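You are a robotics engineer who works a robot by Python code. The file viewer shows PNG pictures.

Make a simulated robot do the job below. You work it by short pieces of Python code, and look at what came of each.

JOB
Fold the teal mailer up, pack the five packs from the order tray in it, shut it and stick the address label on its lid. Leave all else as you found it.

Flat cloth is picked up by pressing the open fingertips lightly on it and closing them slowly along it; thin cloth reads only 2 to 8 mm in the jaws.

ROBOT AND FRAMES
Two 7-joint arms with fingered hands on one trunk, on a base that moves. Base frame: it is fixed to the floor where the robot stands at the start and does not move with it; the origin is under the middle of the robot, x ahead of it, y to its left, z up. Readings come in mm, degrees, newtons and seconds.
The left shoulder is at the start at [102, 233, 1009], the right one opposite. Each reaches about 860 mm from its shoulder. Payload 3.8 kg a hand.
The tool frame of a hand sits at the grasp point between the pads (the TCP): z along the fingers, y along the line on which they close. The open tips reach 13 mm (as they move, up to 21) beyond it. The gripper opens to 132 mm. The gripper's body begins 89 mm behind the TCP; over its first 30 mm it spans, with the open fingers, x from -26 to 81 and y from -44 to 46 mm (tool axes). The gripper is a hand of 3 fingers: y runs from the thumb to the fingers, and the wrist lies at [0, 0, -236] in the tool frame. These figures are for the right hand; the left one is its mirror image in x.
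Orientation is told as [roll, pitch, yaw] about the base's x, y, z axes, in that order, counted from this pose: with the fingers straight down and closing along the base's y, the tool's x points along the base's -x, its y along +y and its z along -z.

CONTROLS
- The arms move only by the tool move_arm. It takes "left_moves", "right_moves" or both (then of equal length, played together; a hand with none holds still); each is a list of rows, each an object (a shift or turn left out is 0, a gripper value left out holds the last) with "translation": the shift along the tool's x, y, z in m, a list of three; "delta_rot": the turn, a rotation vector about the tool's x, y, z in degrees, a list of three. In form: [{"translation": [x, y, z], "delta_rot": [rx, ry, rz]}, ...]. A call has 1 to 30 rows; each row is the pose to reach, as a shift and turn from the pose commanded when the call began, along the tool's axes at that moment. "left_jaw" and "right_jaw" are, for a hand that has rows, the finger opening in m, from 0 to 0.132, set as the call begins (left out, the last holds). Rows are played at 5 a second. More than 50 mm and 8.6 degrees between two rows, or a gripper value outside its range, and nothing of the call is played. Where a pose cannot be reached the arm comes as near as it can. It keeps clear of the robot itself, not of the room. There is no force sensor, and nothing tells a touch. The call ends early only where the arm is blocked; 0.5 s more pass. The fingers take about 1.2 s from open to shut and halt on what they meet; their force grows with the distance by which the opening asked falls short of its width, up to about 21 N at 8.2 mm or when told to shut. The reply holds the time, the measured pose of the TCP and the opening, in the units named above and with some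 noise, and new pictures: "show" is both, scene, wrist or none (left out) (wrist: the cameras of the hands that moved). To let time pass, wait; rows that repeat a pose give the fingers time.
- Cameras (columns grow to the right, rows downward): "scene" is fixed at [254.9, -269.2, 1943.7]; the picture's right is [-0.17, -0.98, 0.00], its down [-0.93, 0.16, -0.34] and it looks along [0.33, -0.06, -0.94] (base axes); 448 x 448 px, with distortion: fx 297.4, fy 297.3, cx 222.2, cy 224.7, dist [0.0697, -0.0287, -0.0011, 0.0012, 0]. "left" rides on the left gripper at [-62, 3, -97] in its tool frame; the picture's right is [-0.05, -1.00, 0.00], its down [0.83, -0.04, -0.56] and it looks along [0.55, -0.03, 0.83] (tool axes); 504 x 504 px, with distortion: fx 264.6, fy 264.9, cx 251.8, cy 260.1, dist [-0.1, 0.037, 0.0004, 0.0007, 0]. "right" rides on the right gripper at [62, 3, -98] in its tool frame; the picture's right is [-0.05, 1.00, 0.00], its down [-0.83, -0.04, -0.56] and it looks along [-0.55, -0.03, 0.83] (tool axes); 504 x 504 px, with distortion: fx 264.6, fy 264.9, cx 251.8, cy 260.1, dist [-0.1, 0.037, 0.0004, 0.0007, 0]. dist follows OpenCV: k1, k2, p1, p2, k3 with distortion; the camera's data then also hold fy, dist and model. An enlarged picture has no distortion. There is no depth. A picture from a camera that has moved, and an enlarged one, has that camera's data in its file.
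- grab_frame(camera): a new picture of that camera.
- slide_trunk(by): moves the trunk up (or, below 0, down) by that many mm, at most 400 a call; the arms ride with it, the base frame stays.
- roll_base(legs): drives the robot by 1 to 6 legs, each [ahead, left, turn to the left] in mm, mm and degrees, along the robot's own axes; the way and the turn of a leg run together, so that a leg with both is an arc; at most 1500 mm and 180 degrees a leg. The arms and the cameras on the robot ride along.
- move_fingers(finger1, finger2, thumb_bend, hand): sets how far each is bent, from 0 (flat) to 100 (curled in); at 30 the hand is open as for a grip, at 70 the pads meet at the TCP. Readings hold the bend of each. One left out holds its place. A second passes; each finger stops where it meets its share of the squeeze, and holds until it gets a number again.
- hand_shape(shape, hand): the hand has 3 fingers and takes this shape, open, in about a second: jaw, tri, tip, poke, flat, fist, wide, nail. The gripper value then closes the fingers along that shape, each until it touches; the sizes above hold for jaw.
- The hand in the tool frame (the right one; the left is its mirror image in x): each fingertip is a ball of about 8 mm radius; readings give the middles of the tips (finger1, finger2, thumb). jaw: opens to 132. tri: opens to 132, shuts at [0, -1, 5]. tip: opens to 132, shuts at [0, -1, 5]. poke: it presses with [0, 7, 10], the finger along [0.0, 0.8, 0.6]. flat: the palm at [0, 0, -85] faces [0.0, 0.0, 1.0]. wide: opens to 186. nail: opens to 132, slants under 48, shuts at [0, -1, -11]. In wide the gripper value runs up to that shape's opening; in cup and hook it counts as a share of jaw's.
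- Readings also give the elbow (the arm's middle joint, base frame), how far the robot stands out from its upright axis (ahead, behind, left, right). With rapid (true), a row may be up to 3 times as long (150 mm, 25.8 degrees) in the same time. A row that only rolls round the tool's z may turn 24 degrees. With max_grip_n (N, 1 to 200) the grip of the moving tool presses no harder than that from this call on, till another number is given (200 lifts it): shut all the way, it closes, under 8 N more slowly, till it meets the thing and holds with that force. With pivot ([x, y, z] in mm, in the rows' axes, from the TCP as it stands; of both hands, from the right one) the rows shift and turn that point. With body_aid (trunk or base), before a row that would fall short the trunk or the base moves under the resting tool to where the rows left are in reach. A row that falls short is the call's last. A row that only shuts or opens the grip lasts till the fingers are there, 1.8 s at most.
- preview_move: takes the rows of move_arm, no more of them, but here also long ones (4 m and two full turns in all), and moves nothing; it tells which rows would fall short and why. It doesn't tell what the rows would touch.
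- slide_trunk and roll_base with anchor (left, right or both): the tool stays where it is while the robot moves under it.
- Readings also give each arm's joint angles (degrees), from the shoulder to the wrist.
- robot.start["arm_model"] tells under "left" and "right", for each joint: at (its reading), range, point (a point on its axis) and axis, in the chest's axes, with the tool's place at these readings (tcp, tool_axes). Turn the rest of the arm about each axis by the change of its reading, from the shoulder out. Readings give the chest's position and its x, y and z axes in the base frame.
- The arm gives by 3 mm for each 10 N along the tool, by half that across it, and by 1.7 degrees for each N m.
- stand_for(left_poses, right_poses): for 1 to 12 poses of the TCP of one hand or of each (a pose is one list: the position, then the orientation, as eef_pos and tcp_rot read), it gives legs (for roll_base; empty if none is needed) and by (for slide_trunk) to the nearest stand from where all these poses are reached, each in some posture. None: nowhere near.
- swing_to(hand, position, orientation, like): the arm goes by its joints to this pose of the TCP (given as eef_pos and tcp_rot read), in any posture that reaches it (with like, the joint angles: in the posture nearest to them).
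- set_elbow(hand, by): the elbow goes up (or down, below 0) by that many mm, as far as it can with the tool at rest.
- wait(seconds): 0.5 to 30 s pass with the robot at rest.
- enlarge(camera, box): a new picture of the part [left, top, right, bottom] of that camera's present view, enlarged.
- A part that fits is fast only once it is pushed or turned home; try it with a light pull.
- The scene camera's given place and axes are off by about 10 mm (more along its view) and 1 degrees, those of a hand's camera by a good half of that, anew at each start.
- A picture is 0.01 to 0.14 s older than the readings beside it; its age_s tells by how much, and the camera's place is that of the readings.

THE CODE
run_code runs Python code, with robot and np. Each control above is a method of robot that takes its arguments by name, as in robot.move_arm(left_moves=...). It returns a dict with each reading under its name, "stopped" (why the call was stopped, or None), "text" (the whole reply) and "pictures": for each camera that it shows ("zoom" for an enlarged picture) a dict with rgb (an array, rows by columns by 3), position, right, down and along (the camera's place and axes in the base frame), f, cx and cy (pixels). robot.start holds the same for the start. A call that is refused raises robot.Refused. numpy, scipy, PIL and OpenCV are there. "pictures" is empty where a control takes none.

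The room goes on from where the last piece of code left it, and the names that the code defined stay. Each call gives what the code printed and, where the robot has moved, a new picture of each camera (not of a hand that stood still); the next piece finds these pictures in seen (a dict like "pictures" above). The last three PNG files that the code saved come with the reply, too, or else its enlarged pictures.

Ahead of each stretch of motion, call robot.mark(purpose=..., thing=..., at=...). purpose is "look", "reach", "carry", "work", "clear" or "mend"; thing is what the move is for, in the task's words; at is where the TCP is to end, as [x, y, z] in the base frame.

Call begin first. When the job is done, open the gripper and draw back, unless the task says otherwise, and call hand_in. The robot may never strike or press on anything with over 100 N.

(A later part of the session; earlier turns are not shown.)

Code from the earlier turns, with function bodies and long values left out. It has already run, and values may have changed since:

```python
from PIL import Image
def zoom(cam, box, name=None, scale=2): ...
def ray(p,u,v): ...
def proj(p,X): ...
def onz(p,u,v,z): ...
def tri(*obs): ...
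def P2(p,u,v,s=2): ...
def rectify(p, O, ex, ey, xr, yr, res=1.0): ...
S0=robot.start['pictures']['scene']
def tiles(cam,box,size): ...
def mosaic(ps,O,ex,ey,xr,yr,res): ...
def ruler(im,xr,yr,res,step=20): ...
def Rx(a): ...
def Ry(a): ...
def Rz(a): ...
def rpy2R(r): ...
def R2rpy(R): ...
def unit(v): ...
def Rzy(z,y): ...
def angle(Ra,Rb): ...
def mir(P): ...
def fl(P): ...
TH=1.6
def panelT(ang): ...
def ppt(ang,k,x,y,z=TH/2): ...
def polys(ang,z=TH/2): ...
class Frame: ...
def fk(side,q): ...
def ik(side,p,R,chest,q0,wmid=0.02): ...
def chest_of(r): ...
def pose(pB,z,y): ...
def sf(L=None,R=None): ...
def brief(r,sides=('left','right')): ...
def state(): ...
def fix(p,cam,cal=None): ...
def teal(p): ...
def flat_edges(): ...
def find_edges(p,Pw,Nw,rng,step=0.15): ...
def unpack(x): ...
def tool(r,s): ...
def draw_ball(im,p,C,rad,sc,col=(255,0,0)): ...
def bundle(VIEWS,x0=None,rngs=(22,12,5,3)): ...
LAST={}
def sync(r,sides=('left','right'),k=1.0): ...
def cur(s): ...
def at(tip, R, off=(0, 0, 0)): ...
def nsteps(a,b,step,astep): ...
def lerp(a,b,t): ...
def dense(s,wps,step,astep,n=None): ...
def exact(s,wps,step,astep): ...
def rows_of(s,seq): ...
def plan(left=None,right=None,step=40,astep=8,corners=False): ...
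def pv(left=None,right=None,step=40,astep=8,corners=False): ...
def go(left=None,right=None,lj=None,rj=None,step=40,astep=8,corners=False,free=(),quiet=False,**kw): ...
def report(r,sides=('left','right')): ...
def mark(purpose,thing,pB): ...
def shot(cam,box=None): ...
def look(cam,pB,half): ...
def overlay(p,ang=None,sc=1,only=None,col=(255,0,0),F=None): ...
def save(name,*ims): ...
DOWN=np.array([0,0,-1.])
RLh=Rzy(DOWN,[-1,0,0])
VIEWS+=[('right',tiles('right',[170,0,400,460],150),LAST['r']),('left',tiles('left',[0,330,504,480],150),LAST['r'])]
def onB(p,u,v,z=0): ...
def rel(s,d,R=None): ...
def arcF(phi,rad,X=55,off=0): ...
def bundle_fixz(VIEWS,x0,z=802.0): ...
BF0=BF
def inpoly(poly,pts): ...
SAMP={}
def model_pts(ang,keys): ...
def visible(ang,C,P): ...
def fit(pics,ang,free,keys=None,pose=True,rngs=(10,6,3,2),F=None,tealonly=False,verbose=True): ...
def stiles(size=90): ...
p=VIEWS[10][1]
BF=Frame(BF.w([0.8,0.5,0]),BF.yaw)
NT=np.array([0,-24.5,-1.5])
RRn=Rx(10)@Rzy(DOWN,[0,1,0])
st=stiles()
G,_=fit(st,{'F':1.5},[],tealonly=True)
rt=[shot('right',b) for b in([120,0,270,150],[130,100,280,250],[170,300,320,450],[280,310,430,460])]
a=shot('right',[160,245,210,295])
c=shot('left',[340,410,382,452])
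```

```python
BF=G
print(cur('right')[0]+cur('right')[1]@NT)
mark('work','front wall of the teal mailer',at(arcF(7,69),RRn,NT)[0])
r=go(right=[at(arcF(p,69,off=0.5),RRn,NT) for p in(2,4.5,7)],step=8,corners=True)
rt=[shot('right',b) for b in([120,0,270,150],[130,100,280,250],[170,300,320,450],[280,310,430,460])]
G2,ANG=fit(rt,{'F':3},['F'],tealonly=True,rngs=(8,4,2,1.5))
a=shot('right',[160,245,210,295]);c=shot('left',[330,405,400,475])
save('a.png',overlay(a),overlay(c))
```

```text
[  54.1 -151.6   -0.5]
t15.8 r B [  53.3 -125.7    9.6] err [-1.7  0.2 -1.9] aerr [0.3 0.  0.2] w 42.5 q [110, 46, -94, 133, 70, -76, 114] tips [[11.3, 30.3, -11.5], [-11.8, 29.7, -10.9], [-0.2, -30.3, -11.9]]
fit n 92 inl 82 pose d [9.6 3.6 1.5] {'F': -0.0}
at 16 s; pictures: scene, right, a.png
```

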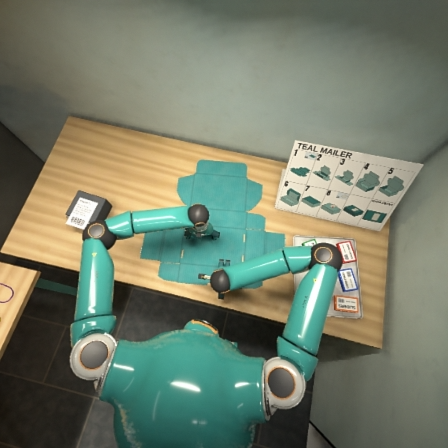

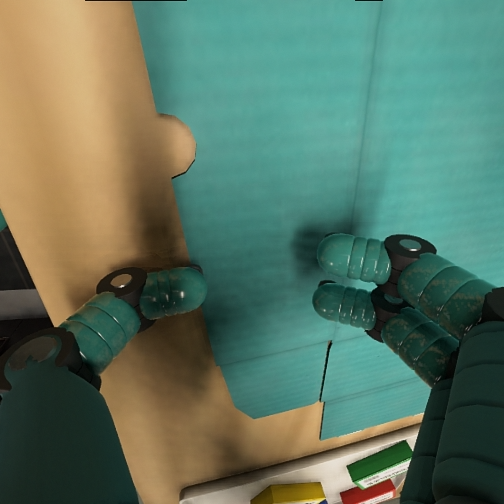

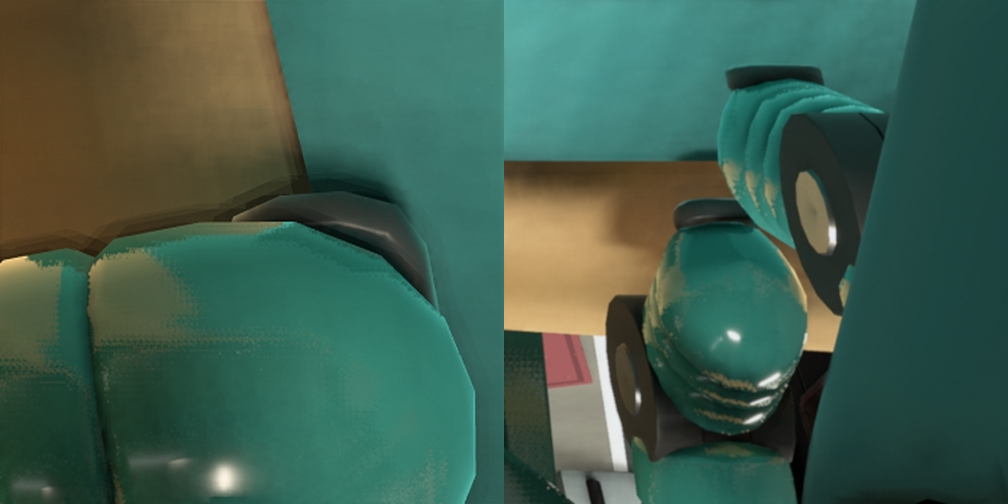

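```python
st=stiles()
G,_=fit(st,{},[],tealonly=True)
G2,ANG=fit(rt,{},['F'],tealonly=True,rngs=(4,2,1.5),F=G)
BF=G
r=robot.wait(seconds=0.5) if False else LAST['r']
print(r['left_eef_pos'],r['left_tcp_rot'],BF.O,BF.yaw)
p=shot('scene')
for n,uv in {'tableFL':(0,250),'tableFR':(383,348),'tableBL':(71,117),'tableBR':(391,186)}.items(): print(n,onB(p,*uv))
xr=(-400,700);yr=(-300,500)
Image.fromarray(ruler(mosaic([fix(S0,'scene')],BF.O,BF.R[:,0],BF.R[:,1],xr,yr,1),xr,yr,1,50)).save('m1.png')
```

```text
fit n 516 inl 516 pose d [0.3 3.3 1.3] {}
fit n 73 inl 69 pose d [2.1 0.5 0.1] {'F': 4.2}
[618.5, -258.2, 815.6] [0.3, -0.2, -18.6] [ 578.2 -293.   802. ] -15.922948396272082
tableFL [-818.1  -91.1    0. ]
tableFR [ 624.4 -311.2    0. ]
tableBL [-709.9  547.8    0. ]
tableBR [713.6 326.8   0. ]
at 16 s; pictures: m1.png
```

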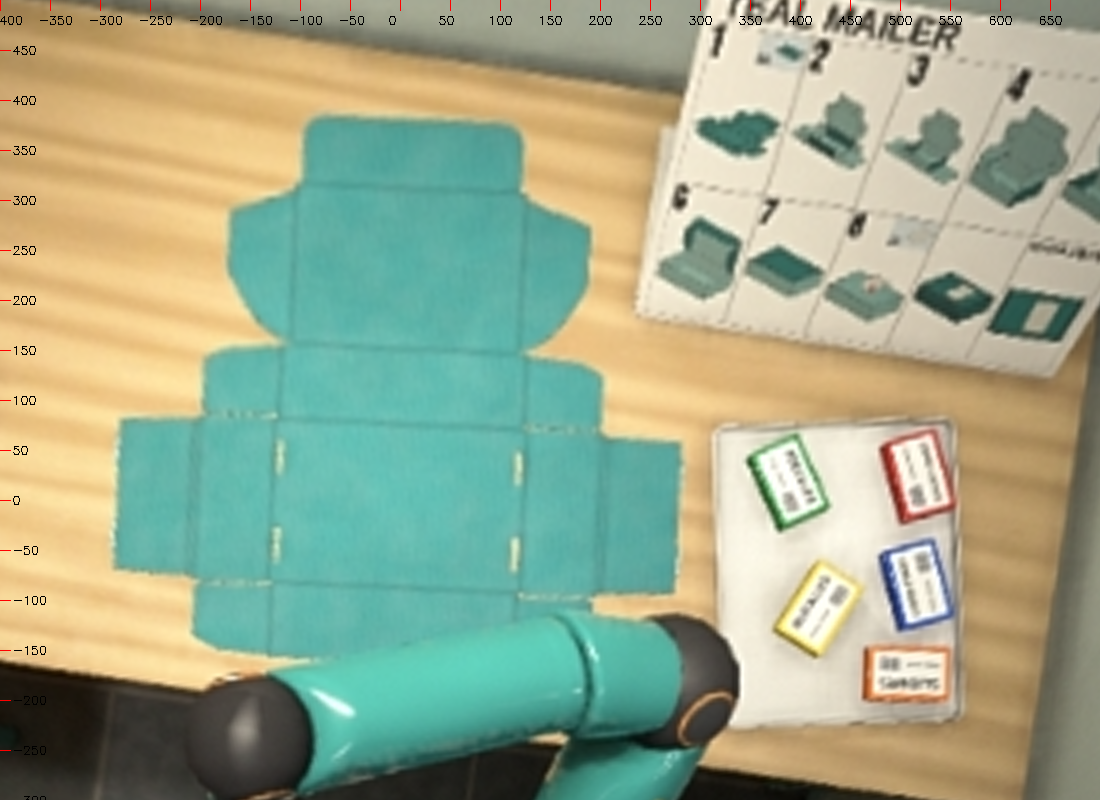

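```python
mark('mend','front wall of the teal mailer',at(arcF(28,62,25),RRn,NT)[0])
X=25
w=[at([35,-164,7],RRn,NT),at([X,-164,-1.5],RRn,NT),at([X,-158,-1.5],RRn,NT),at([X,-153,-1.0],RRn,NT)]+[at(arcF(p,rad,X,off=0.5),RRn,NT) for p,rad in((3,69),(7,67),(12,65),(19,63),(28,62))]
r=go(left=[rel('left',[0,0,-3])],right=w,step=20,corners=True,max_grip_n=5)
st=stiles(); G,_=fit(st,{},[],keys=[k for k in SAMP if k not in('F','eFL','eFR')],tealonly=True); BF=G
a=shot('right');c=shot('left',[250,380,400,504])
save('a.png',overlay(a,{'F':28},only=['F','eFR','base']),overlay(c,{'F':28},only=['F']))
```

```text
t18.0 l B [-44.8  29.4  13.9] err [0.7 0.5 5.8] aerr [ 0.3  0.4 -0.1] w 70.3 q [102, 41, -80, 91, -94, 82, -18] tips [[-12.1, 42.6, 5.5], [11.8, 42.0, 5.2], [0.1, -44.2, 4.1]]
t18.0 r B [  23.3 -112.5   32.5] err [-1.7 -0.2  0.3] aerr [-0.2  0.1 -0.1] w 42.7 q [113, 43, -91, 127, 77, -76, 109] tips [[11.3, 30.3, -11.5], [-11.8, 29.7, -10.9], [0.8, -30.9, -12.5]]
fit n 417 inl 416 pose d [0.5 2.7 0.9] {}
at 18 s; pictures: scene, right, a.png
```

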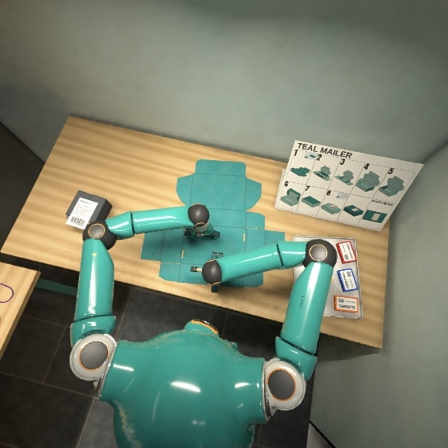

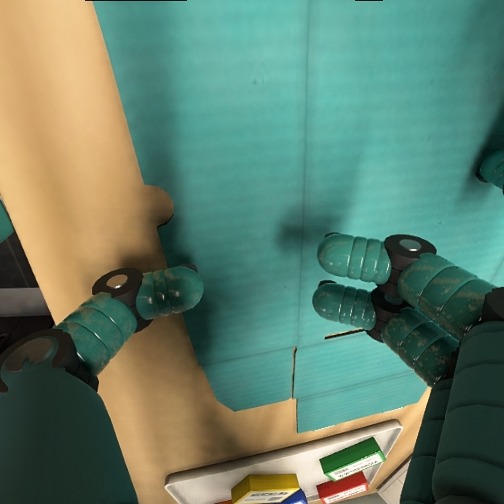

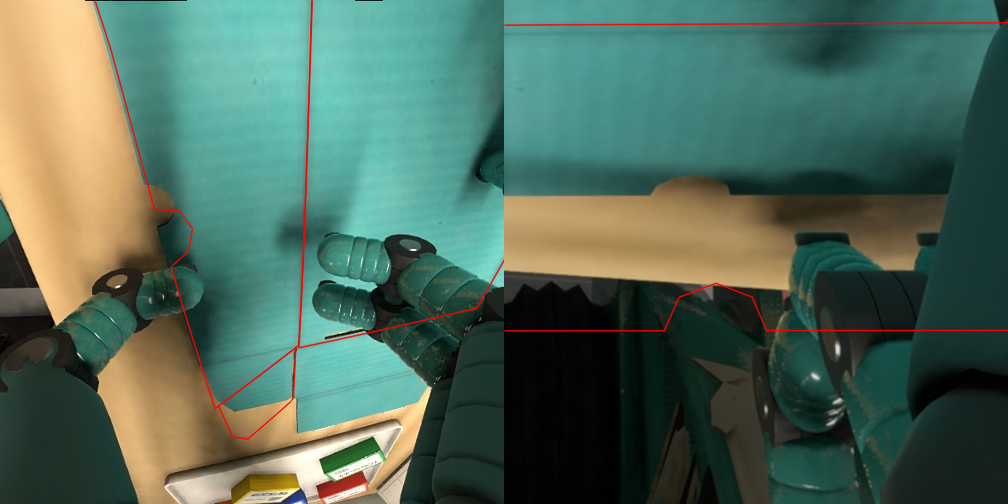

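```python
pts=[]
for vi in (6,):
    for p in VIEWS[vi][1]: pass
p=shot('left'); im=p['rgb'].astype(float); w=im[...,0]-im[...,2]
for u in range(135,330,8):
    col=w[425:470,u]; idx=np.where((col[:-1]>35)&(col[1:]<=35))[0]
    if len(idx): pts.append(onz(p,u,425+idx[-1]+0.5,802))
pts=np.array(pts); print('left cam',BF.b(pts[[0,len(pts)//2,-1]]))
ps=[]
for box in([20,240,90,310],[90,255,160,325],[320,300,390,370]):
    p=shot('scene',box); im=p['rgb'].astype(float); w=im[...,0]-im[...,2]
    for u in range(10,400,20):
        col=w[:,u]; idx=np.where((col[:-1]>45)&(col[1:]<=45))[0]
        if len(idx): ps.append(onz(p,u,idx[-1]+0.5,802))
ps=np.array(ps); b=BF.b(ps); c=np.polyfit(b[:,0],b[:,1],1)
for _ in range(3):
    k=np.abs(np.polyval(c,b[:,0])-b[:,1])<max(3,np.percentile(np.abs(np.polyval(c,b[:,0])-b[:,1]),70)); c=np.polyfit(b[k,0],b[k,1],1)
print('scene',c[1],np.degrees(np.arctan(c[0])),k.sum(),len(k), np.polyval(c,BF.b(pts[[0,len(pts)//2,-1]])[:,0]))
TF=Frame(BF.w([0,c[1],0]),BF.yaw+np.degrees(np.arctan(c[0]))); print(TF.O,TF.yaw)
p=fix(S0,'scene')
for n,uv in {'trayBL':(294,236),'trayFL':(296,314),'trayFR':(362,318),'cardFL':(275,208),'disp':(103,229),'disp2':(112,207)}.items(): print(n,TF.b(onz(p,*uv,802)))
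print('blank',TF.b(BF.O),'robot',TF.b([123.4,-146.8,802]))
Image.new('RGB',(8,8)).save('dummy.png')
```

```text
left cam [[-166.8 -195.3    0. ]
 [ -70.6 -212.4    0. ]
 [  31.  -228.     0. ]]
scene -224.7441977407035 -9.409605431856605 45 55 [-197.1 -213.  -229.9]
[ 363.5 -236.2  802. ] -24.385905347758012
trayBL [266.8 334.7  -0. ]
trayFL [319.8  40.4   0. ]
trayFR [550.2  85.2   0. ]
cardFL [171.3 436.6   0. ]
disp [-485.5  181.5    0. ]
disp2 [-485.   280.4    0. ]
blank [-36.7 221.7   0. ] robot [  17.7 -255.6    0. ]
at 18 s; pictures: dummy.png
```

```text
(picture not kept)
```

```python
GOAL=Frame(TF.w([-40,57,0]),TF.yaw)
def carried(pose,F):   # hand pose given in box frame F, expressed in the present BF
    return (BF.b(F.w(pose[0])),BF.R.T@F.R@pose[1])
pl=rel('left',[0,0,2]); end=carried(pl,GOAL)
print(pl[0],end[0])
mark('mend','teal mailer',end[0])
r=go(left=[pl,lerp(pl,end,0.3)],right=[at([130,-165,85],RRn,NT)],step=25)
Fmid=Frame(BF.O+0.3*(GOAL.O-BF.O),BF.yaw+0.3*(GOAL.yaw-BF.yaw))
p=shot('scene',[120,140,310,330])
save('a.png',overlay(p,{},2,F=Fmid))
```

```text
[-45.6  26.9  10.1] [ -70.7 -128.    10.1]
t19.6 l B [-51.2 -19.5  14.9] err [2.  0.1 4.8] aerr [ 0.2  0.4 -0.2] w 71.0 q [102, 45, -81, 103, -95, 81, -13] tips [[-12.1, 42.6, 5.5], [12.1, 44.3, 5.1], [0.1, -44.2, 4.1]]
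t19.6 r B [ 129.  -142.3   85.4] err [-1.  -1.6 -2.4] aerr [ 0.   0.1 -0. ] w 42.8 q [99, 66, -70, 144, 81, -88, 98] tips [[11.3, 30.3, -11.5], [-11.8, 29.7, -10.9], [0.8, -30.9, -12.5]]
at 20 s; pictures: scene, right, left, a.png
```

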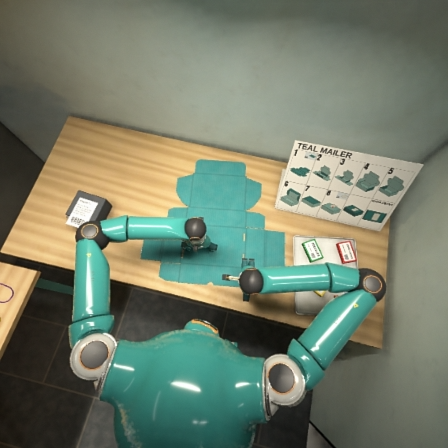

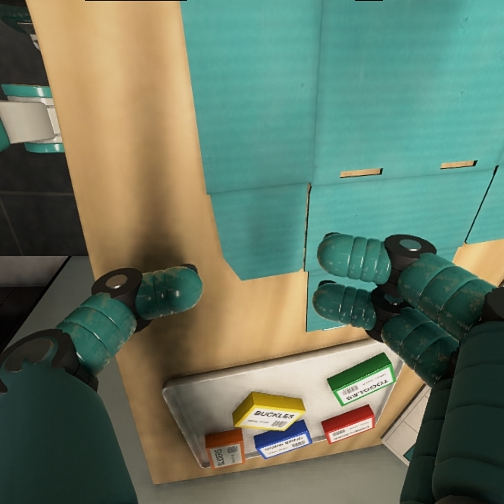

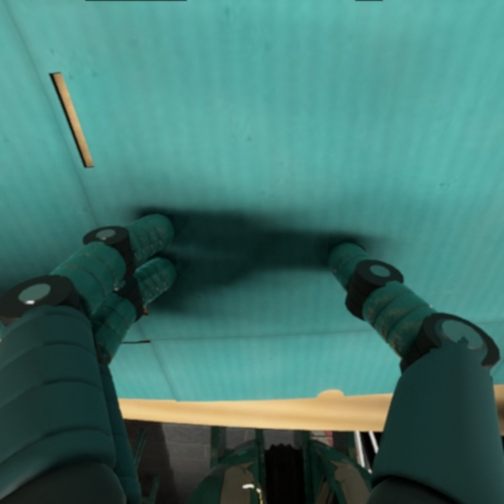

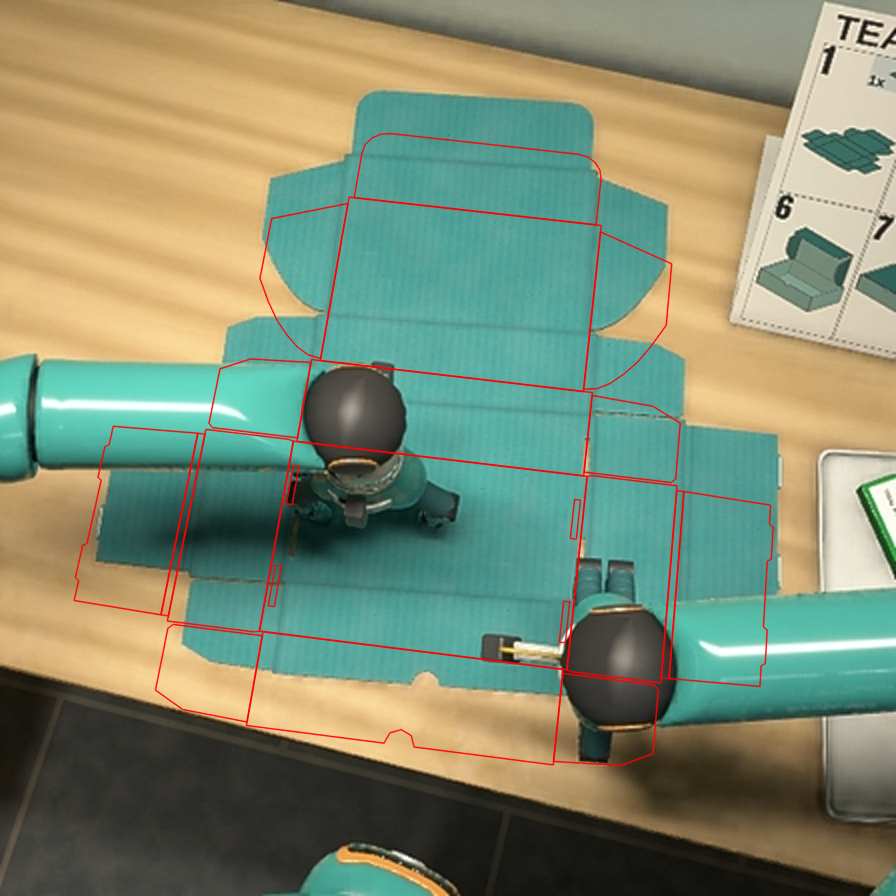

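```python
st=stiles(); G,_=fit(st,{},[],tealonly=True); BF=G
mark('mend','teal mailer',[0,0,-6])
r=go(left=[rel('left',[0,0,14]),at([0,0,24],RLh)],right=[at([250,-130,110],RRn,NT)],step=30,free=('left','right'))
r=robot.hand_shape(shape='wide',hand='left'); LAST['r']=r; print(r['left_fingertips'],r['left_bend'],r['left_grip_width'])
```

```text
fit n 688 inl 683 pose d [ 0.1 -0.2  0.1] {}
t21.1 l B [-1.6  0.5 24. ] err [-1.6  0.5  0. ] aerr [-0.1 -0.4  0. ] w 69.9 q [105, 36, -80, 93, -93, 82, -8] tips [[-12.1, 42.6, 5.5], [11.9, 43.3, 4.7], [0.1, -44.2, 4.1]]
t21.1 r B [ 247.  -104.1  113.4] err [-3.   1.6  0.6] aerr [ 0.  -0.  -0.1] w 42.8 q [90, 92, -61, 138, 90, -81, 68] tips [[11.3, 30.3, -11.5], [-11.8, 29.7, -10.9], [0.8, -30.9, -12.5]]
[[-11.5, 101.1, -11.6], [11.6, 100.9, -11.7], [0.6, -100.8, -12.8]] [4.0, 4.0, 0.0] 184.6
at 22 s; pictures: scene, right, left, 247_zoom.png, 248_zoom.png, 249_zoom.png
```

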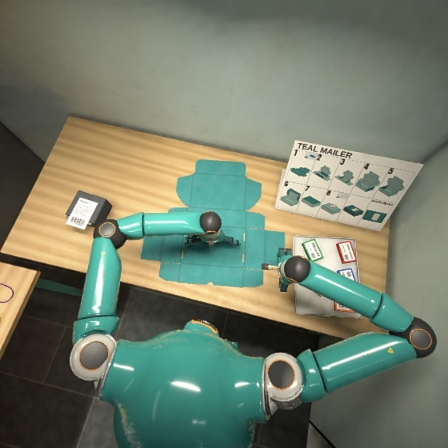

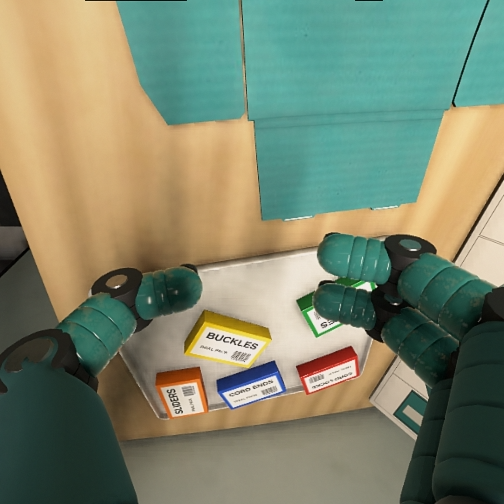

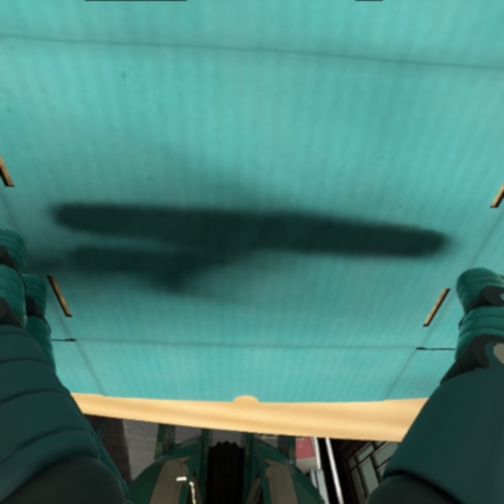

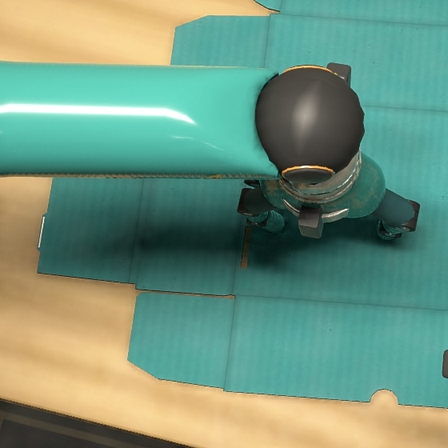

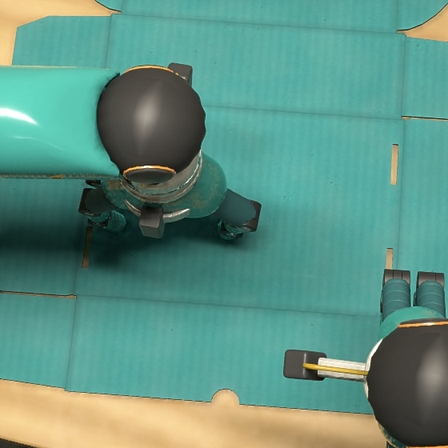

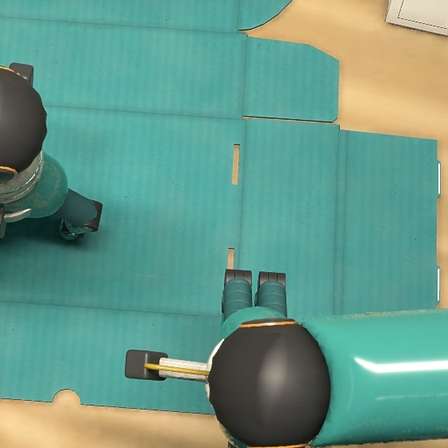

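```python
print('elbows',TF.b(r['left_elbow']),TF.b(r['right_elbow']))
pl=at([0,0,-6.5],RLh); end=carried(pl,GOAL)
mark('mend','teal mailer',end[0])
r=go(left=[at([0,0,2],RLh),pl,lerp(pl,end,0.3)],step=22,corners=True)
Fmid=Frame(BF.O+0.3*(GOAL.O-BF.O),BF.yaw+0.3*(GOAL.yaw-BF.yaw))
p=shot('scene',[120,140,310,330])
save('a.png',overlay(p,{},1,F=Fmid))
```

```text
elbows [-311.1  103.7  297. ] [514.1  16.2 366.2]
t23.6 l B [ -9.8 -48.9  -5.2] err [-0.6 -0.3  1.3] aerr [0.3 0.3 0.1] w 185.6 q [102, 38, -82, 103, -98, 81, -2] tips [[-11.7, 101.8, -12.8], [12.2, 101.9, -12.6], [-0.8, -102.2, -15.7]]
at 24 s; pictures: scene, left, a.png
```

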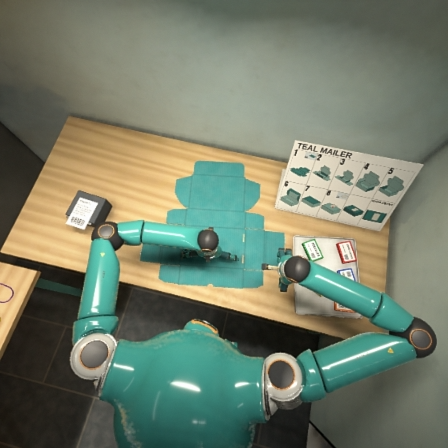

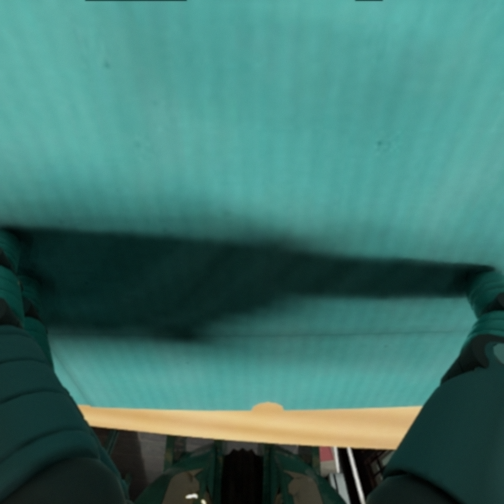

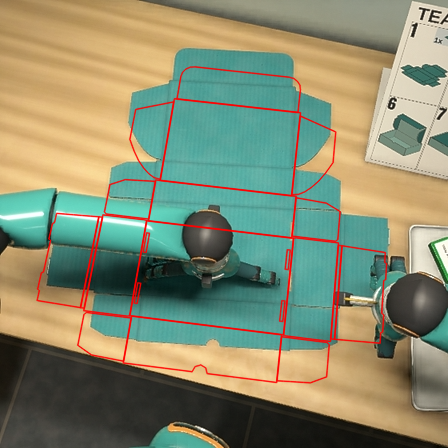

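```python
st=stiles(); G,_=fit(st,{},[],tealonly=True); BF=G
a=shot('left',[0,200,100,300]); b=shot('left',[404,240,504,340]); c=look('scene',[50,-48,30],70)
save('a.png',overlay(a),overlay(b),overlay(c))
```

```text
fit n 727 inl 724 pose d [-1.4 -5.4  0.7] {}
at 24 s; pictures: a.png
```

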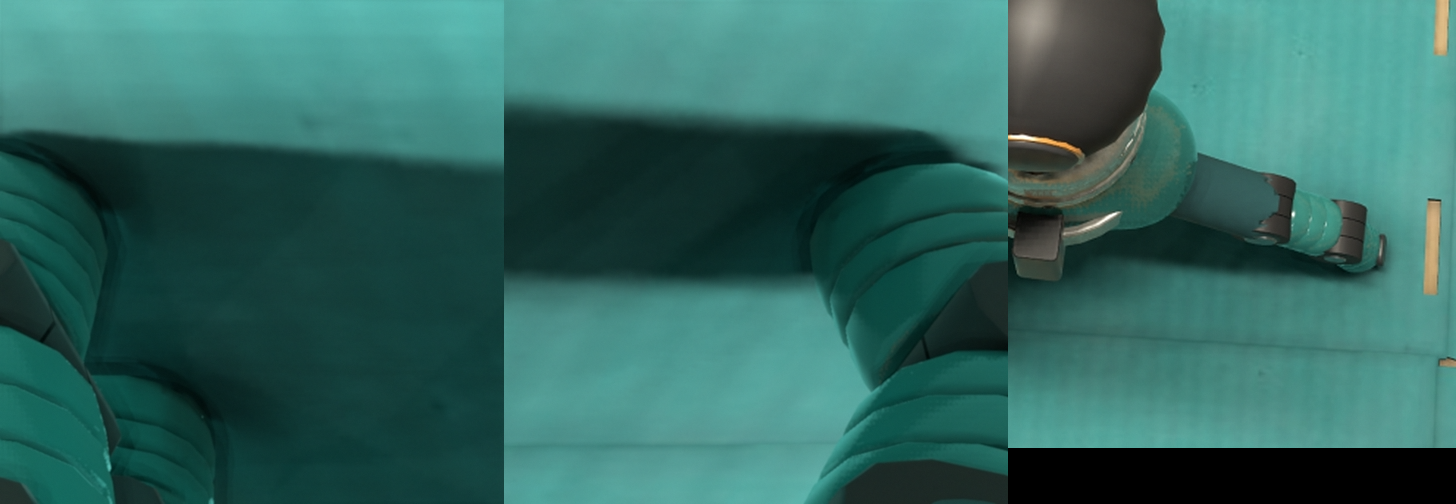

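```python
NF=np.array([0,23.5,-1.8]); RH=Rx(-6)@Rzy(DOWN,[0,1,0])
mark('mend','teal mailer',at([-245,88,0],RH,NF)[0])
r=go(left=[rel('left',[0,5,35])],quiet=True)
r=robot.hand_shape(shape='nail',hand='left')
wl=[at([-200,75,60],RH,NF),at([-245,90,15],RH,NF)]; wr=[at([245,60,60],RH,NF),at([245,90,15],RH,NF)]
r=go(left=wl,right=wr,lj=44,astep=12,free=('left','right'))
r=go(left=[at([-245,88,-1],RH,NF)],right=[at([245,88,-1],RH,NF)],step=9)
a=shot('left',[100,190,300,390]); b=shot('right',[220,170,420,370])
save('a.png',overlay(a,{}),overlay(b,{}))
```

```text
Traceback (most recent call last):
  File "code40", line 7, in <module>
    r=go(left=wl,right=wr,lj=44,astep=12,free=('left','right'))
Refused: row 1 steps farther than a row can; nothing moved
at 25 s; pictures: scene, left
```

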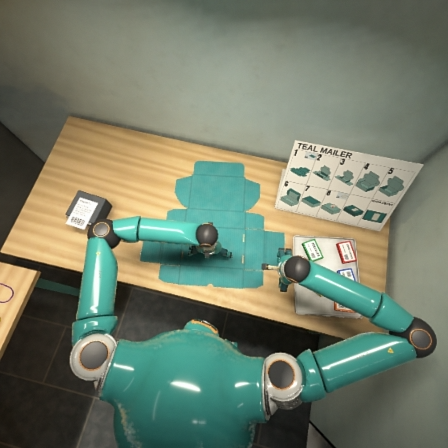

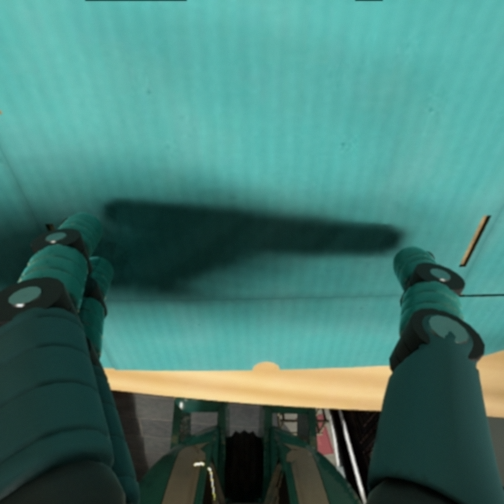

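```python
r=go(left=wl,right=wr,lj=44,astep=8.3,free=('left','right'))
r=go(left=[at([-245,88,-1],RH,NF)],right=[at([245,88,-1],RH,NF)],step=9)
a=shot('left',[100,190,300,390]); b=shot('right',[220,170,420,370])
save('a.png',overlay(a,{}),overlay(b,{}))
```

```text
t28.2 l B [-246.4   63.9   17.7] err [-1.4 -2.6  2. ] aerr [-0.2 -0.2 -0.2] w 42.8 q [94, 66, -76, 91, -86, 84, -131] tips [[-11.9, 28.8, -11.4], [11.7, 29.2, -10.7], [-0.6, -31.5, -12.0]]
t28.2 r B [246.9  64.6  15.2] err [ 1.9 -1.9 -0.5] aerr [ 0.1  0.3 -0. ] w 42.8 q [92, 59, -69, 81, 90, -88, 38] tips [[11.3, 30.3, -11.5], [-11.8, 29.7, -10.9], [0.8, -30.9, -12.5]]
t29.0 l B [-243.4   62.7    0.2] err [ 1.6 -1.8  0.5] aerr [-0.2 -0.2 -0.1] w 42.8 q [93, 65, -76, 90, -87, 82, -131] tips [[-11.9, 28.8, -11.4], [11.7, 29.2, -10.7], [-0.6, -31.5, -12.0]]
t29.0 r B [245.1  62.2  -0.9] err [ 0.1 -2.2 -0.6] aerr [0.1 0.3 0.1] w 42.8 q [90, 59, -70, 81, 89, -87, 39] tips [[11.3, 30.3, -11.5], [-11.8, 29.7, -10.9], [0.8, -30.9, -12.5]]
at 29 s; pictures: scene, right, left, a.png
```

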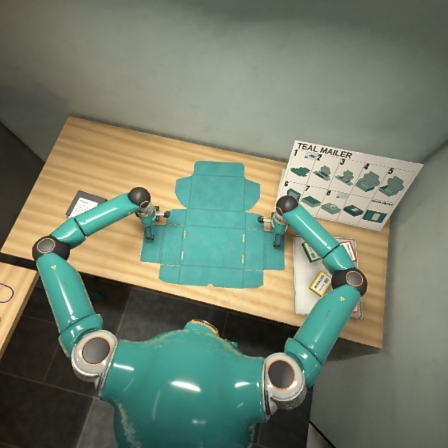

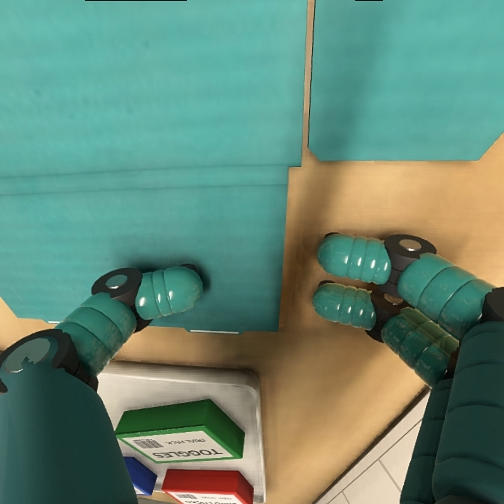

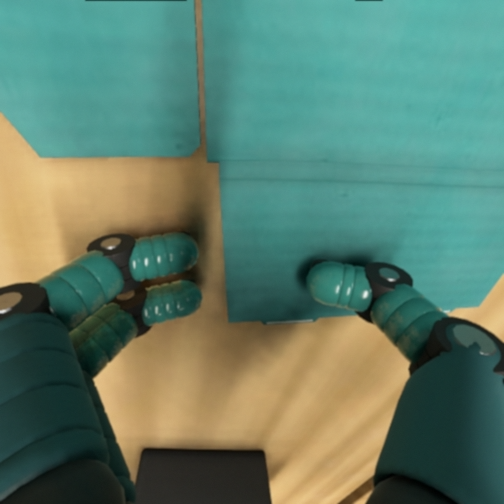

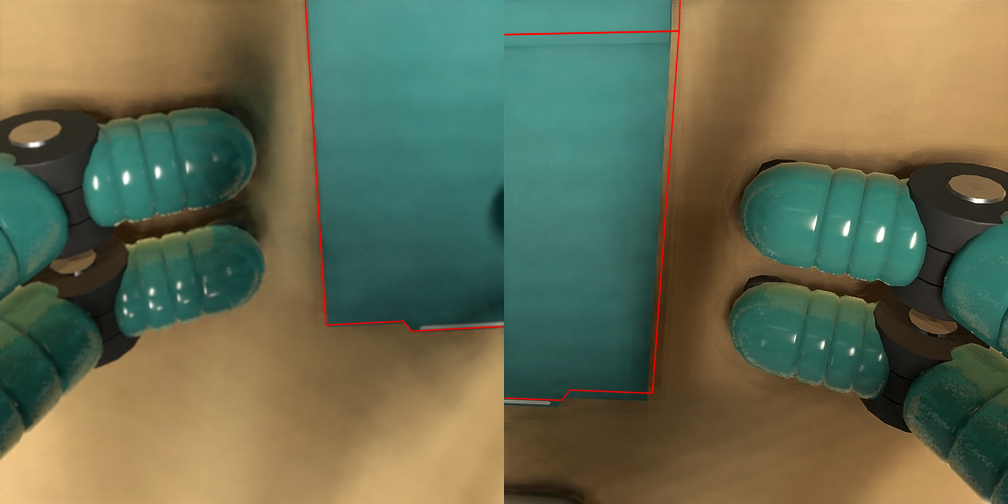

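```python
pl=at([-245,77.3,-2],RH,NF); pr=at([245,77.3,-2],RH,NF)
el=carried(pl,GOAL); er=carried(pr,GOAL)
mark('carry','teal mailer',er[0])
r=go(left=[at([-245,86,-2],RH,NF),pl,lerp(pl,el,0.3)],right=[at([245,86,-2],RH,NF),pr,lerp(pr,er,0.3)],step=14,max_grip_n=200)
Fmid=Frame(BF.O+0.3*(GOAL.O-BF.O),BF.yaw+0.3*(GOAL.yaw-BF.yaw))
p=shot('scene',[120,140,310,330])
save('a.png',overlay(p,{},1,F=Fmid))
```

```text
t30.6 l B [-248.6   19.3   -1.7] err [ 1.7 -0.4 -0.4] aerr [ 0.3 -0.1 -0. ] w 43.0 q [92, 70, -78, 102, -88, 80, -127] tips [[-11.9, 30.5, -10.9], [11.7, 29.2, -10.7], [-0.6, -31.5, -12.0]]
t30.6 r B [238.8  -7.6  -0.8] err [ 1.3 -1.3  0.5] aerr [ 0.3 -0.   0.2] w 43.0 q [87, 67, -70, 101, 89, -84, 53] tips [[11.3, 30.3, -11.5], [-11.8, 29.7, -10.9], [0.8, -30.9, -12.5]]
at 31 s; pictures: scene, right, left, a.png
```

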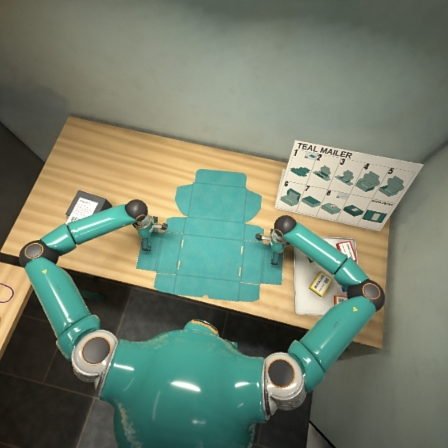

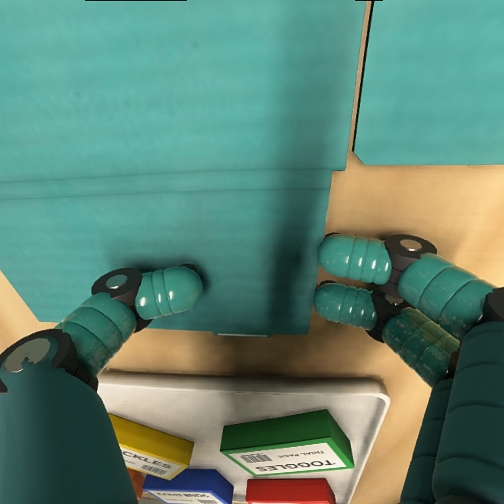

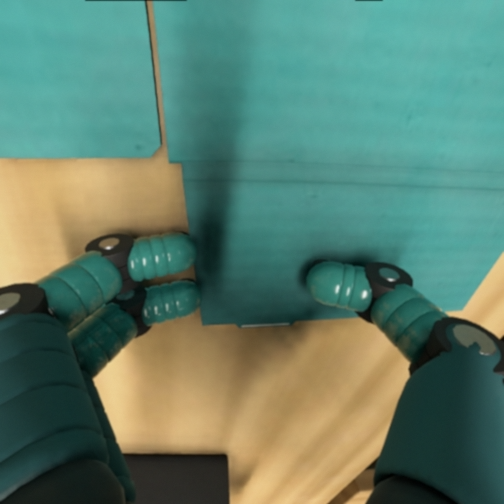

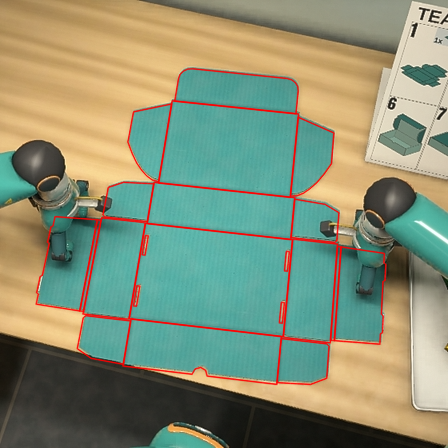

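```python
r=go(left=[el],right=[er],step=16)
BF=GOAL
mark('clear','teal mailer',rel('right',[0,6,45])[0])
r=go(left=[rel('left',[0,4,3]),rel('left',[0,6,45])],right=[rel('right',[0,4,3]),rel('right',[0,6,45])],step=25,corners=True,free=('left','right'))
st=stiles(); G,ANG=fit(st,{},['F'],tealonly=True); BF=G
print(TF.b(BF.O),BF.yaw-TF.yaw,'robot',BF.b([123.4,-146.8,802]))
p=shot('scene',[100,160,310,370])
save('a.png',overlay(p,ANG,1))
```

```text
t32.9 l B [-262.2  -57.8   -0.5] err [0.3 2.2 0.8] aerr [0.1 0.1 0.1] w 43.0 q [88, 79, -78, 120, -91, 78, -125] tips [[-11.9, 30.5, -10.9], [11.7, 29.2, -10.7], [-0.6, -31.5, -12.0]]
t32.9 r B [ 220.7 -146.5   -1.6] err [ 0.9 -0.4 -0.3] aerr [0.  0.1 0.2] w 42.6 q [80, 79, -70, 132, 85, -79, 79] tips [[11.3, 30.3, -11.5], [-11.8, 29.7, -10.9], [0.8, -30.9, -12.5]]
t34.0 l B [-243.9   61.9   43.6] err [ 1.1  2.2 -0.1] aerr [0.1 0.1 0.1] w 42.7 q [92, 81, -74, 121, -86, 82, -126] tips [[-11.9, 30.5, -10.9], [11.7, 29.2, -10.7], [-0.6, -31.5, -12.0]]
t34.0 r B [246.1  59.6  44.6] err [ 1.1 -0.2  0.9] aerr [-0.   0.1  0.2] w 42.9 q [85, 81, -66, 133, 92, -83, 78] tips [[11.3, 30.3, -11.5], [-11.8, 29.7, -10.9], [0.8, -30.9, -12.5]]
fit n 604 inl 602 pose d [0.6 3.5 0.1] {'F': -3.5}
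[-39.4  60.5   0. ] 0.0701939939689602 robot [  56.7 -316.2    0. ]
at 34 s; pictures: scene, right, left, a.png
```

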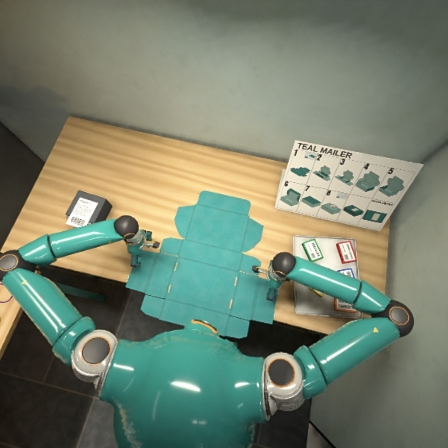

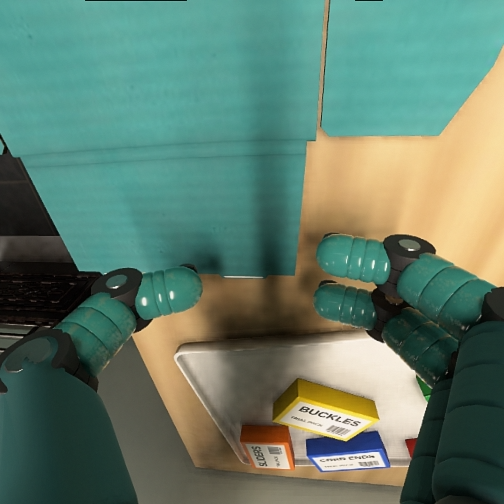

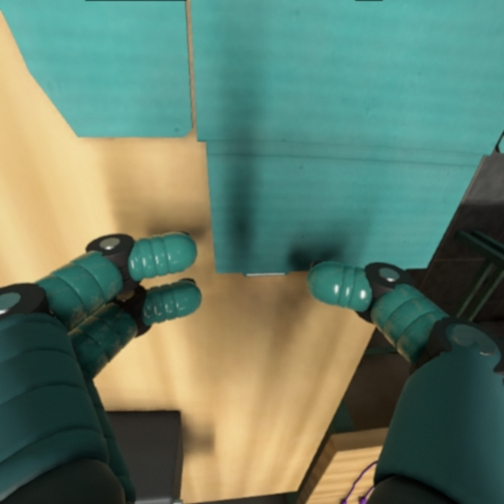

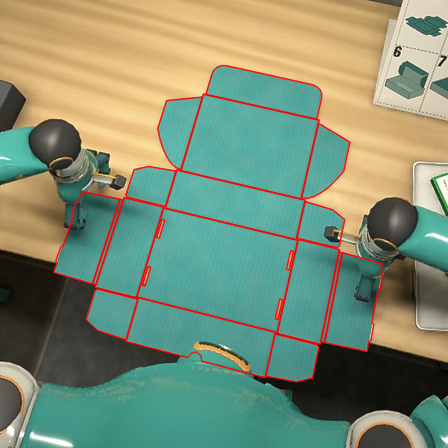

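```python
def step_to(pB,yaw,anchor=None):
    x,y,h=LAST['r']['robot x, y, heading']; d=Rz(-h)@(BF.w([pB[0],pB[1],0])-[x,y,802]); th=np.radians(yaw-h)
    c,s_=np.cos(th/2),np.sin(th/2); leg=np.array([[c,s_],[-s_,c]])@d[:2]/np.sinc(th/2/np.pi)
    kw={'anchor':anchor} if anchor else {}
    r=robot.roll_base(legs=[[float(leg[0]),float(leg[1]),float(yaw-h)]],**kw); LAST['r']=r
    print('stopped',r['stopped'],'robot B',BF.b(list(r['robot x, y, heading'][:2])+[802]),r['robot x, y, heading'][2]-BF.yaw)
    return r
mark('reach','front edge of the teal mailer',[190,-150,45])
r=step_to([0,-520],BF.yaw); sync(r); report(r)
TB=np.array([0,-30.9,-11.8])   # thumb ball, nail shape
NAILS=np.array([(x,25,-1.5) for x in(-17,17)]+[(x,-26,-1.5) for x in(-5,5)])
def press(xy,R,depth,z0=TH,pts=NAILS):
    return (np.array([xy[0],xy[1],z0-(pts@R.T)[:,2].min()-depth]),R)
RL1=Rx(14)@Rzy(DOWN,[-1,0,0])@Rx(3)
print((NAILS@RL1.T)[:,2])
RT=Rx(35)@Rzy(DOWN,[0,1,0])
def arcB(beta,rad,X,off=9.5):
    a=np.radians(beta); return np.array([X,81.7-rad*np.cos(a)-off*np.sin(a),0.8+rad*np.sin(a)-off*np.cos(a)])
_=pv(left=[press([-70,125],RL1,-30),press([-70,125],RL1,4)],right=[at([80,-178,25],RT,TB),at([80,-175,-18],RT,TB)]+[at(arcB(b,226,80),RT,TB) for b in(0,20,40,60)])
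```

```text
stopped None robot B [   1.5 -511.7    0. ] -0.0842886462109469
t35.9 l B [-256.1 -109.4   42.5] err [0. 0. 0.] aerr [0. 0. 0.] w 42.7 q [92, 81, -74, 121, -86, 82, -126] tips [[-11.9, 30.5, -10.9], [11.7, 29.2, -10.7], [-0.6, -31.5, -12.0]]
t35.9 r B [ 230.4 -166.6   44.2] err [0. 0. 0.] aerr [0. 0. 0.] w 42.9 q [85, 81, -66, 133, 92, -83, 78] tips [[11.3, 30.3, -11.5], [-11.8, 29.7, -10.9], [0.8, -30.9, -12.5]]
[ 4.3 -3.9  4.   1.6]
14 rows: right hand would fall short: row 4, 5, 6 (row 4: joint 4, 6 at its end (1 is at the shoulder); short by 28.0 mm and 8.0 degrees; another posture of the arm reaches the last pose; with body_aid the robot looks for a place from which the rows are in reach)
left fingertips at the last pose, as now bent (base frame): [[599.0, -190.0, 816.0], [577.0, -181.0, 810.0], [562.0, -240.0, 817.0]]
right fingertips at the last pose, as now bent (base frame): [[417.0, -291.0, 1028.0], [407.0, -313.0, 1028.0], [366.0, -282.0, 994.0]]
at 36 s; pictures: scene, right, left
```

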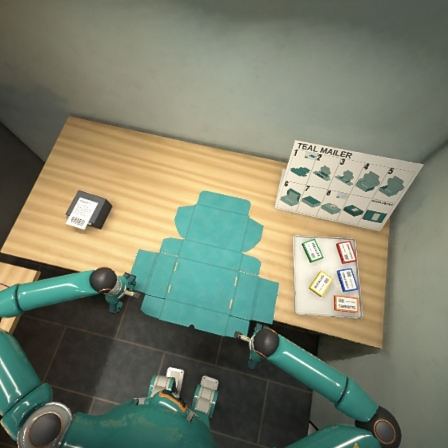

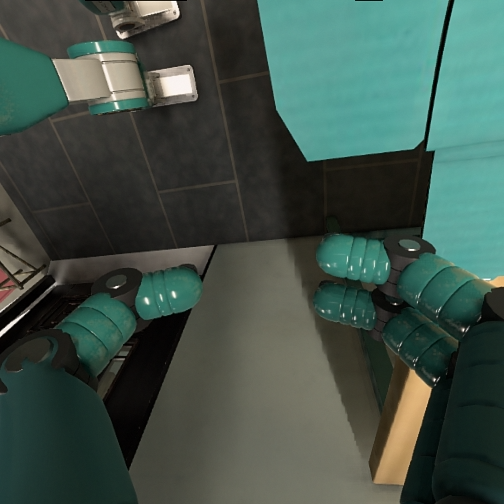

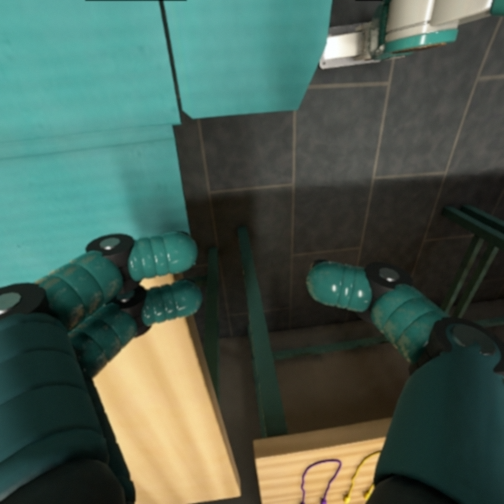

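```python
p=fix(S0,'scene'); print('wall foot',TF.b(onz(p,319,345,0)),TF.b(onz(p,312,420,0)))
def chk(s,poses,q0=None,chest=None,verbose=True):
    q=np.array(LAST['r'][s+'_joint angles']) if q0 is None else np.array(q0); ch=chest or chest_of(LAST['r']); worst=0; Q=[];E=[]
    for p,R in poses:
        q,e,el=ik(s,BF.w(p),BF.R@R,ch,q); worst=max(worst,e); Q.append(q);E.append(BF.b(el))
    Q=np.array(Q);E=np.array(E)
    if verbose: print('  err %.1f'%worst,'qmin',Q.min(0).round().astype(int),'qmax',Q.max(0).round().astype(int),'elbow',E[-1].round(), 'zmin',E[:,2].min().round())
    return worst,Q,E
for tilt,yaw,X in[(25,0,80),(25,0,50),(30,0,50),(30,-20,60),(30,20,60),(35,0,30)]:
    R=Rz(yaw)@Rx(tilt)@Rzy(DOWN,[0,1,0]); print(tilt,yaw,X)
    w=[at([X,-172,0],R,TB),at([X,-172,-18],R,TB)]+[at(arcB(b,226,X),R,TB) for b in(0,20,40,60)]
    chk('right',plan(right=w)['right'])
```

```text
wall foot [ 651.6  -15.1 -802. ] [ 658.5 -402.4 -802. ]
25 0 80
  err 0.0 qmin [ 89  46 -99 117  47 -84  87] qmax [128  76 -72 141  84 -78 121] elbow [ 370. -171.  445.] zmin 306.0
25 0 50
  err 0.0 qmin [ 90  40 -99 113  51 -85  88] qmax [129  75 -73 139  85 -79 125] elbow [ 342. -160.  448.] zmin 314.0
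30 0 50
  err 0.0 qmin [  90   38 -102  117   46  -88   89] qmax [130  75 -72 141  82 -79 130] elbow [ 343. -161.  450.] zmin 315.0
30 -20 60
  err 0.0 qmin [  91   35 -102  114   55  -93   93] qmax [135  76 -73 140  84 -82 148] elbow [ 319. -163.  471.] zmin 320.0
30 20 60
  err 0.0 qmin [ 88  47 -98 120  36 -82  72] qmax [123  77 -71 143  84 -73 105] elbow [ 383. -169.  423.] zmin 288.0
35 0 30
  err 0.0 qmin [  90   31 -106  119   42  -92   89] qmax [131  76 -72 142  83 -80 137] elbow [ 322. -156.  454.] zmin 311.0
at 36 s; pictures: none, as the robot has not moved
```

```python
RT=Rx(30)@Rzy(DOWN,[0,1,0]); RL1=Rx(14)@Rzy(DOWN,[-1,0,0])@Rx(-5)
print((NAILS@RL1.T)[:,2])
wl=[press([-75,125],RL1,-25)]; wr=[at([120,-176,35],Rx(18)@Rzy(DOWN,[0,1,0]),TB),at([50,-175,5],RT,TB)]
_=pv(left=wl,right=wr)
mark('reach','back wall and front edge of the teal mailer',at([50,-143,-18],RT,TB)[0])
if 'every row' in _['text']:
    r=go(left=wl,right=wr,free=('left','right'))
    r=go(left=[press([-75,125],RL1,-6),press([-75,125],RL1,4)],right=[at([50,-174,-17],RT,TB),at([50,-144,-16],RT,TB)],step=15,corners=True)
    a=shot('right'); save('a.png',overlay(a,{'F':-2}))
```

```text
[ 7.7 -0.5  0.5 -2. ]
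13 rows: every row is in reach
left fingertips at the last pose, as now bent (base frame): [[599.0, -186.0, 847.0], [577.0, -178.0, 841.0], [564.0, -237.0, 840.0]]
right fingertips at the last pose, as now bent (base frame): [[308.0, -210.0, 837.0], [298.0, -231.0, 837.0], [255.0, -199.0, 807.0]]
t39.0 l B [-74.7 125.6  29.7] err [0.3 0.6 1.1] aerr [-0.2 -0.1  0.1] w 42.7 q [103, 35, -76, 69, -107, 81, -32] tips [[-11.9, 30.5, -10.9], [11.7, 29.2, -10.7], [-0.6, -31.5, -12.0]]
t39.0 r B [  50.8 -142.7   10.2] err [ 0.8 -0.3 -0. ] aerr [0. 0. 0.] w 42.9 q [89, 39, -82, 138, 41, -104, 115] tips [[11.3, 30.3, -11.5], [-11.8, 29.7, -10.9], [0.8, -30.9, -12.5]]
t40.4 l B [-73.6 126.4   0.8] err [1.4 1.4 1.2] aerr [ 0.  -0.3 -0.1] w 42.7 q [101, 34, -77, 68, -108, 78, -32] tips [[-11.9, 30.5, -10.9], [11.7, 29.2, -10.7], [0.4, -29.8, -11.4]]
t40.4 r B [  49.5 -111.6  -11.1] err [-0.5 -0.3 -0.3] aerr [0. 0. 0.] w 42.9 q [89, 41, -83, 132, 39, -98, 110] tips [[11.3, 30.3, -11.5], [-11.8, 29.7, -10.9], [0.8, -30.9, -12.5]]
at 40 s; pictures: scene, right, left, a.png
```

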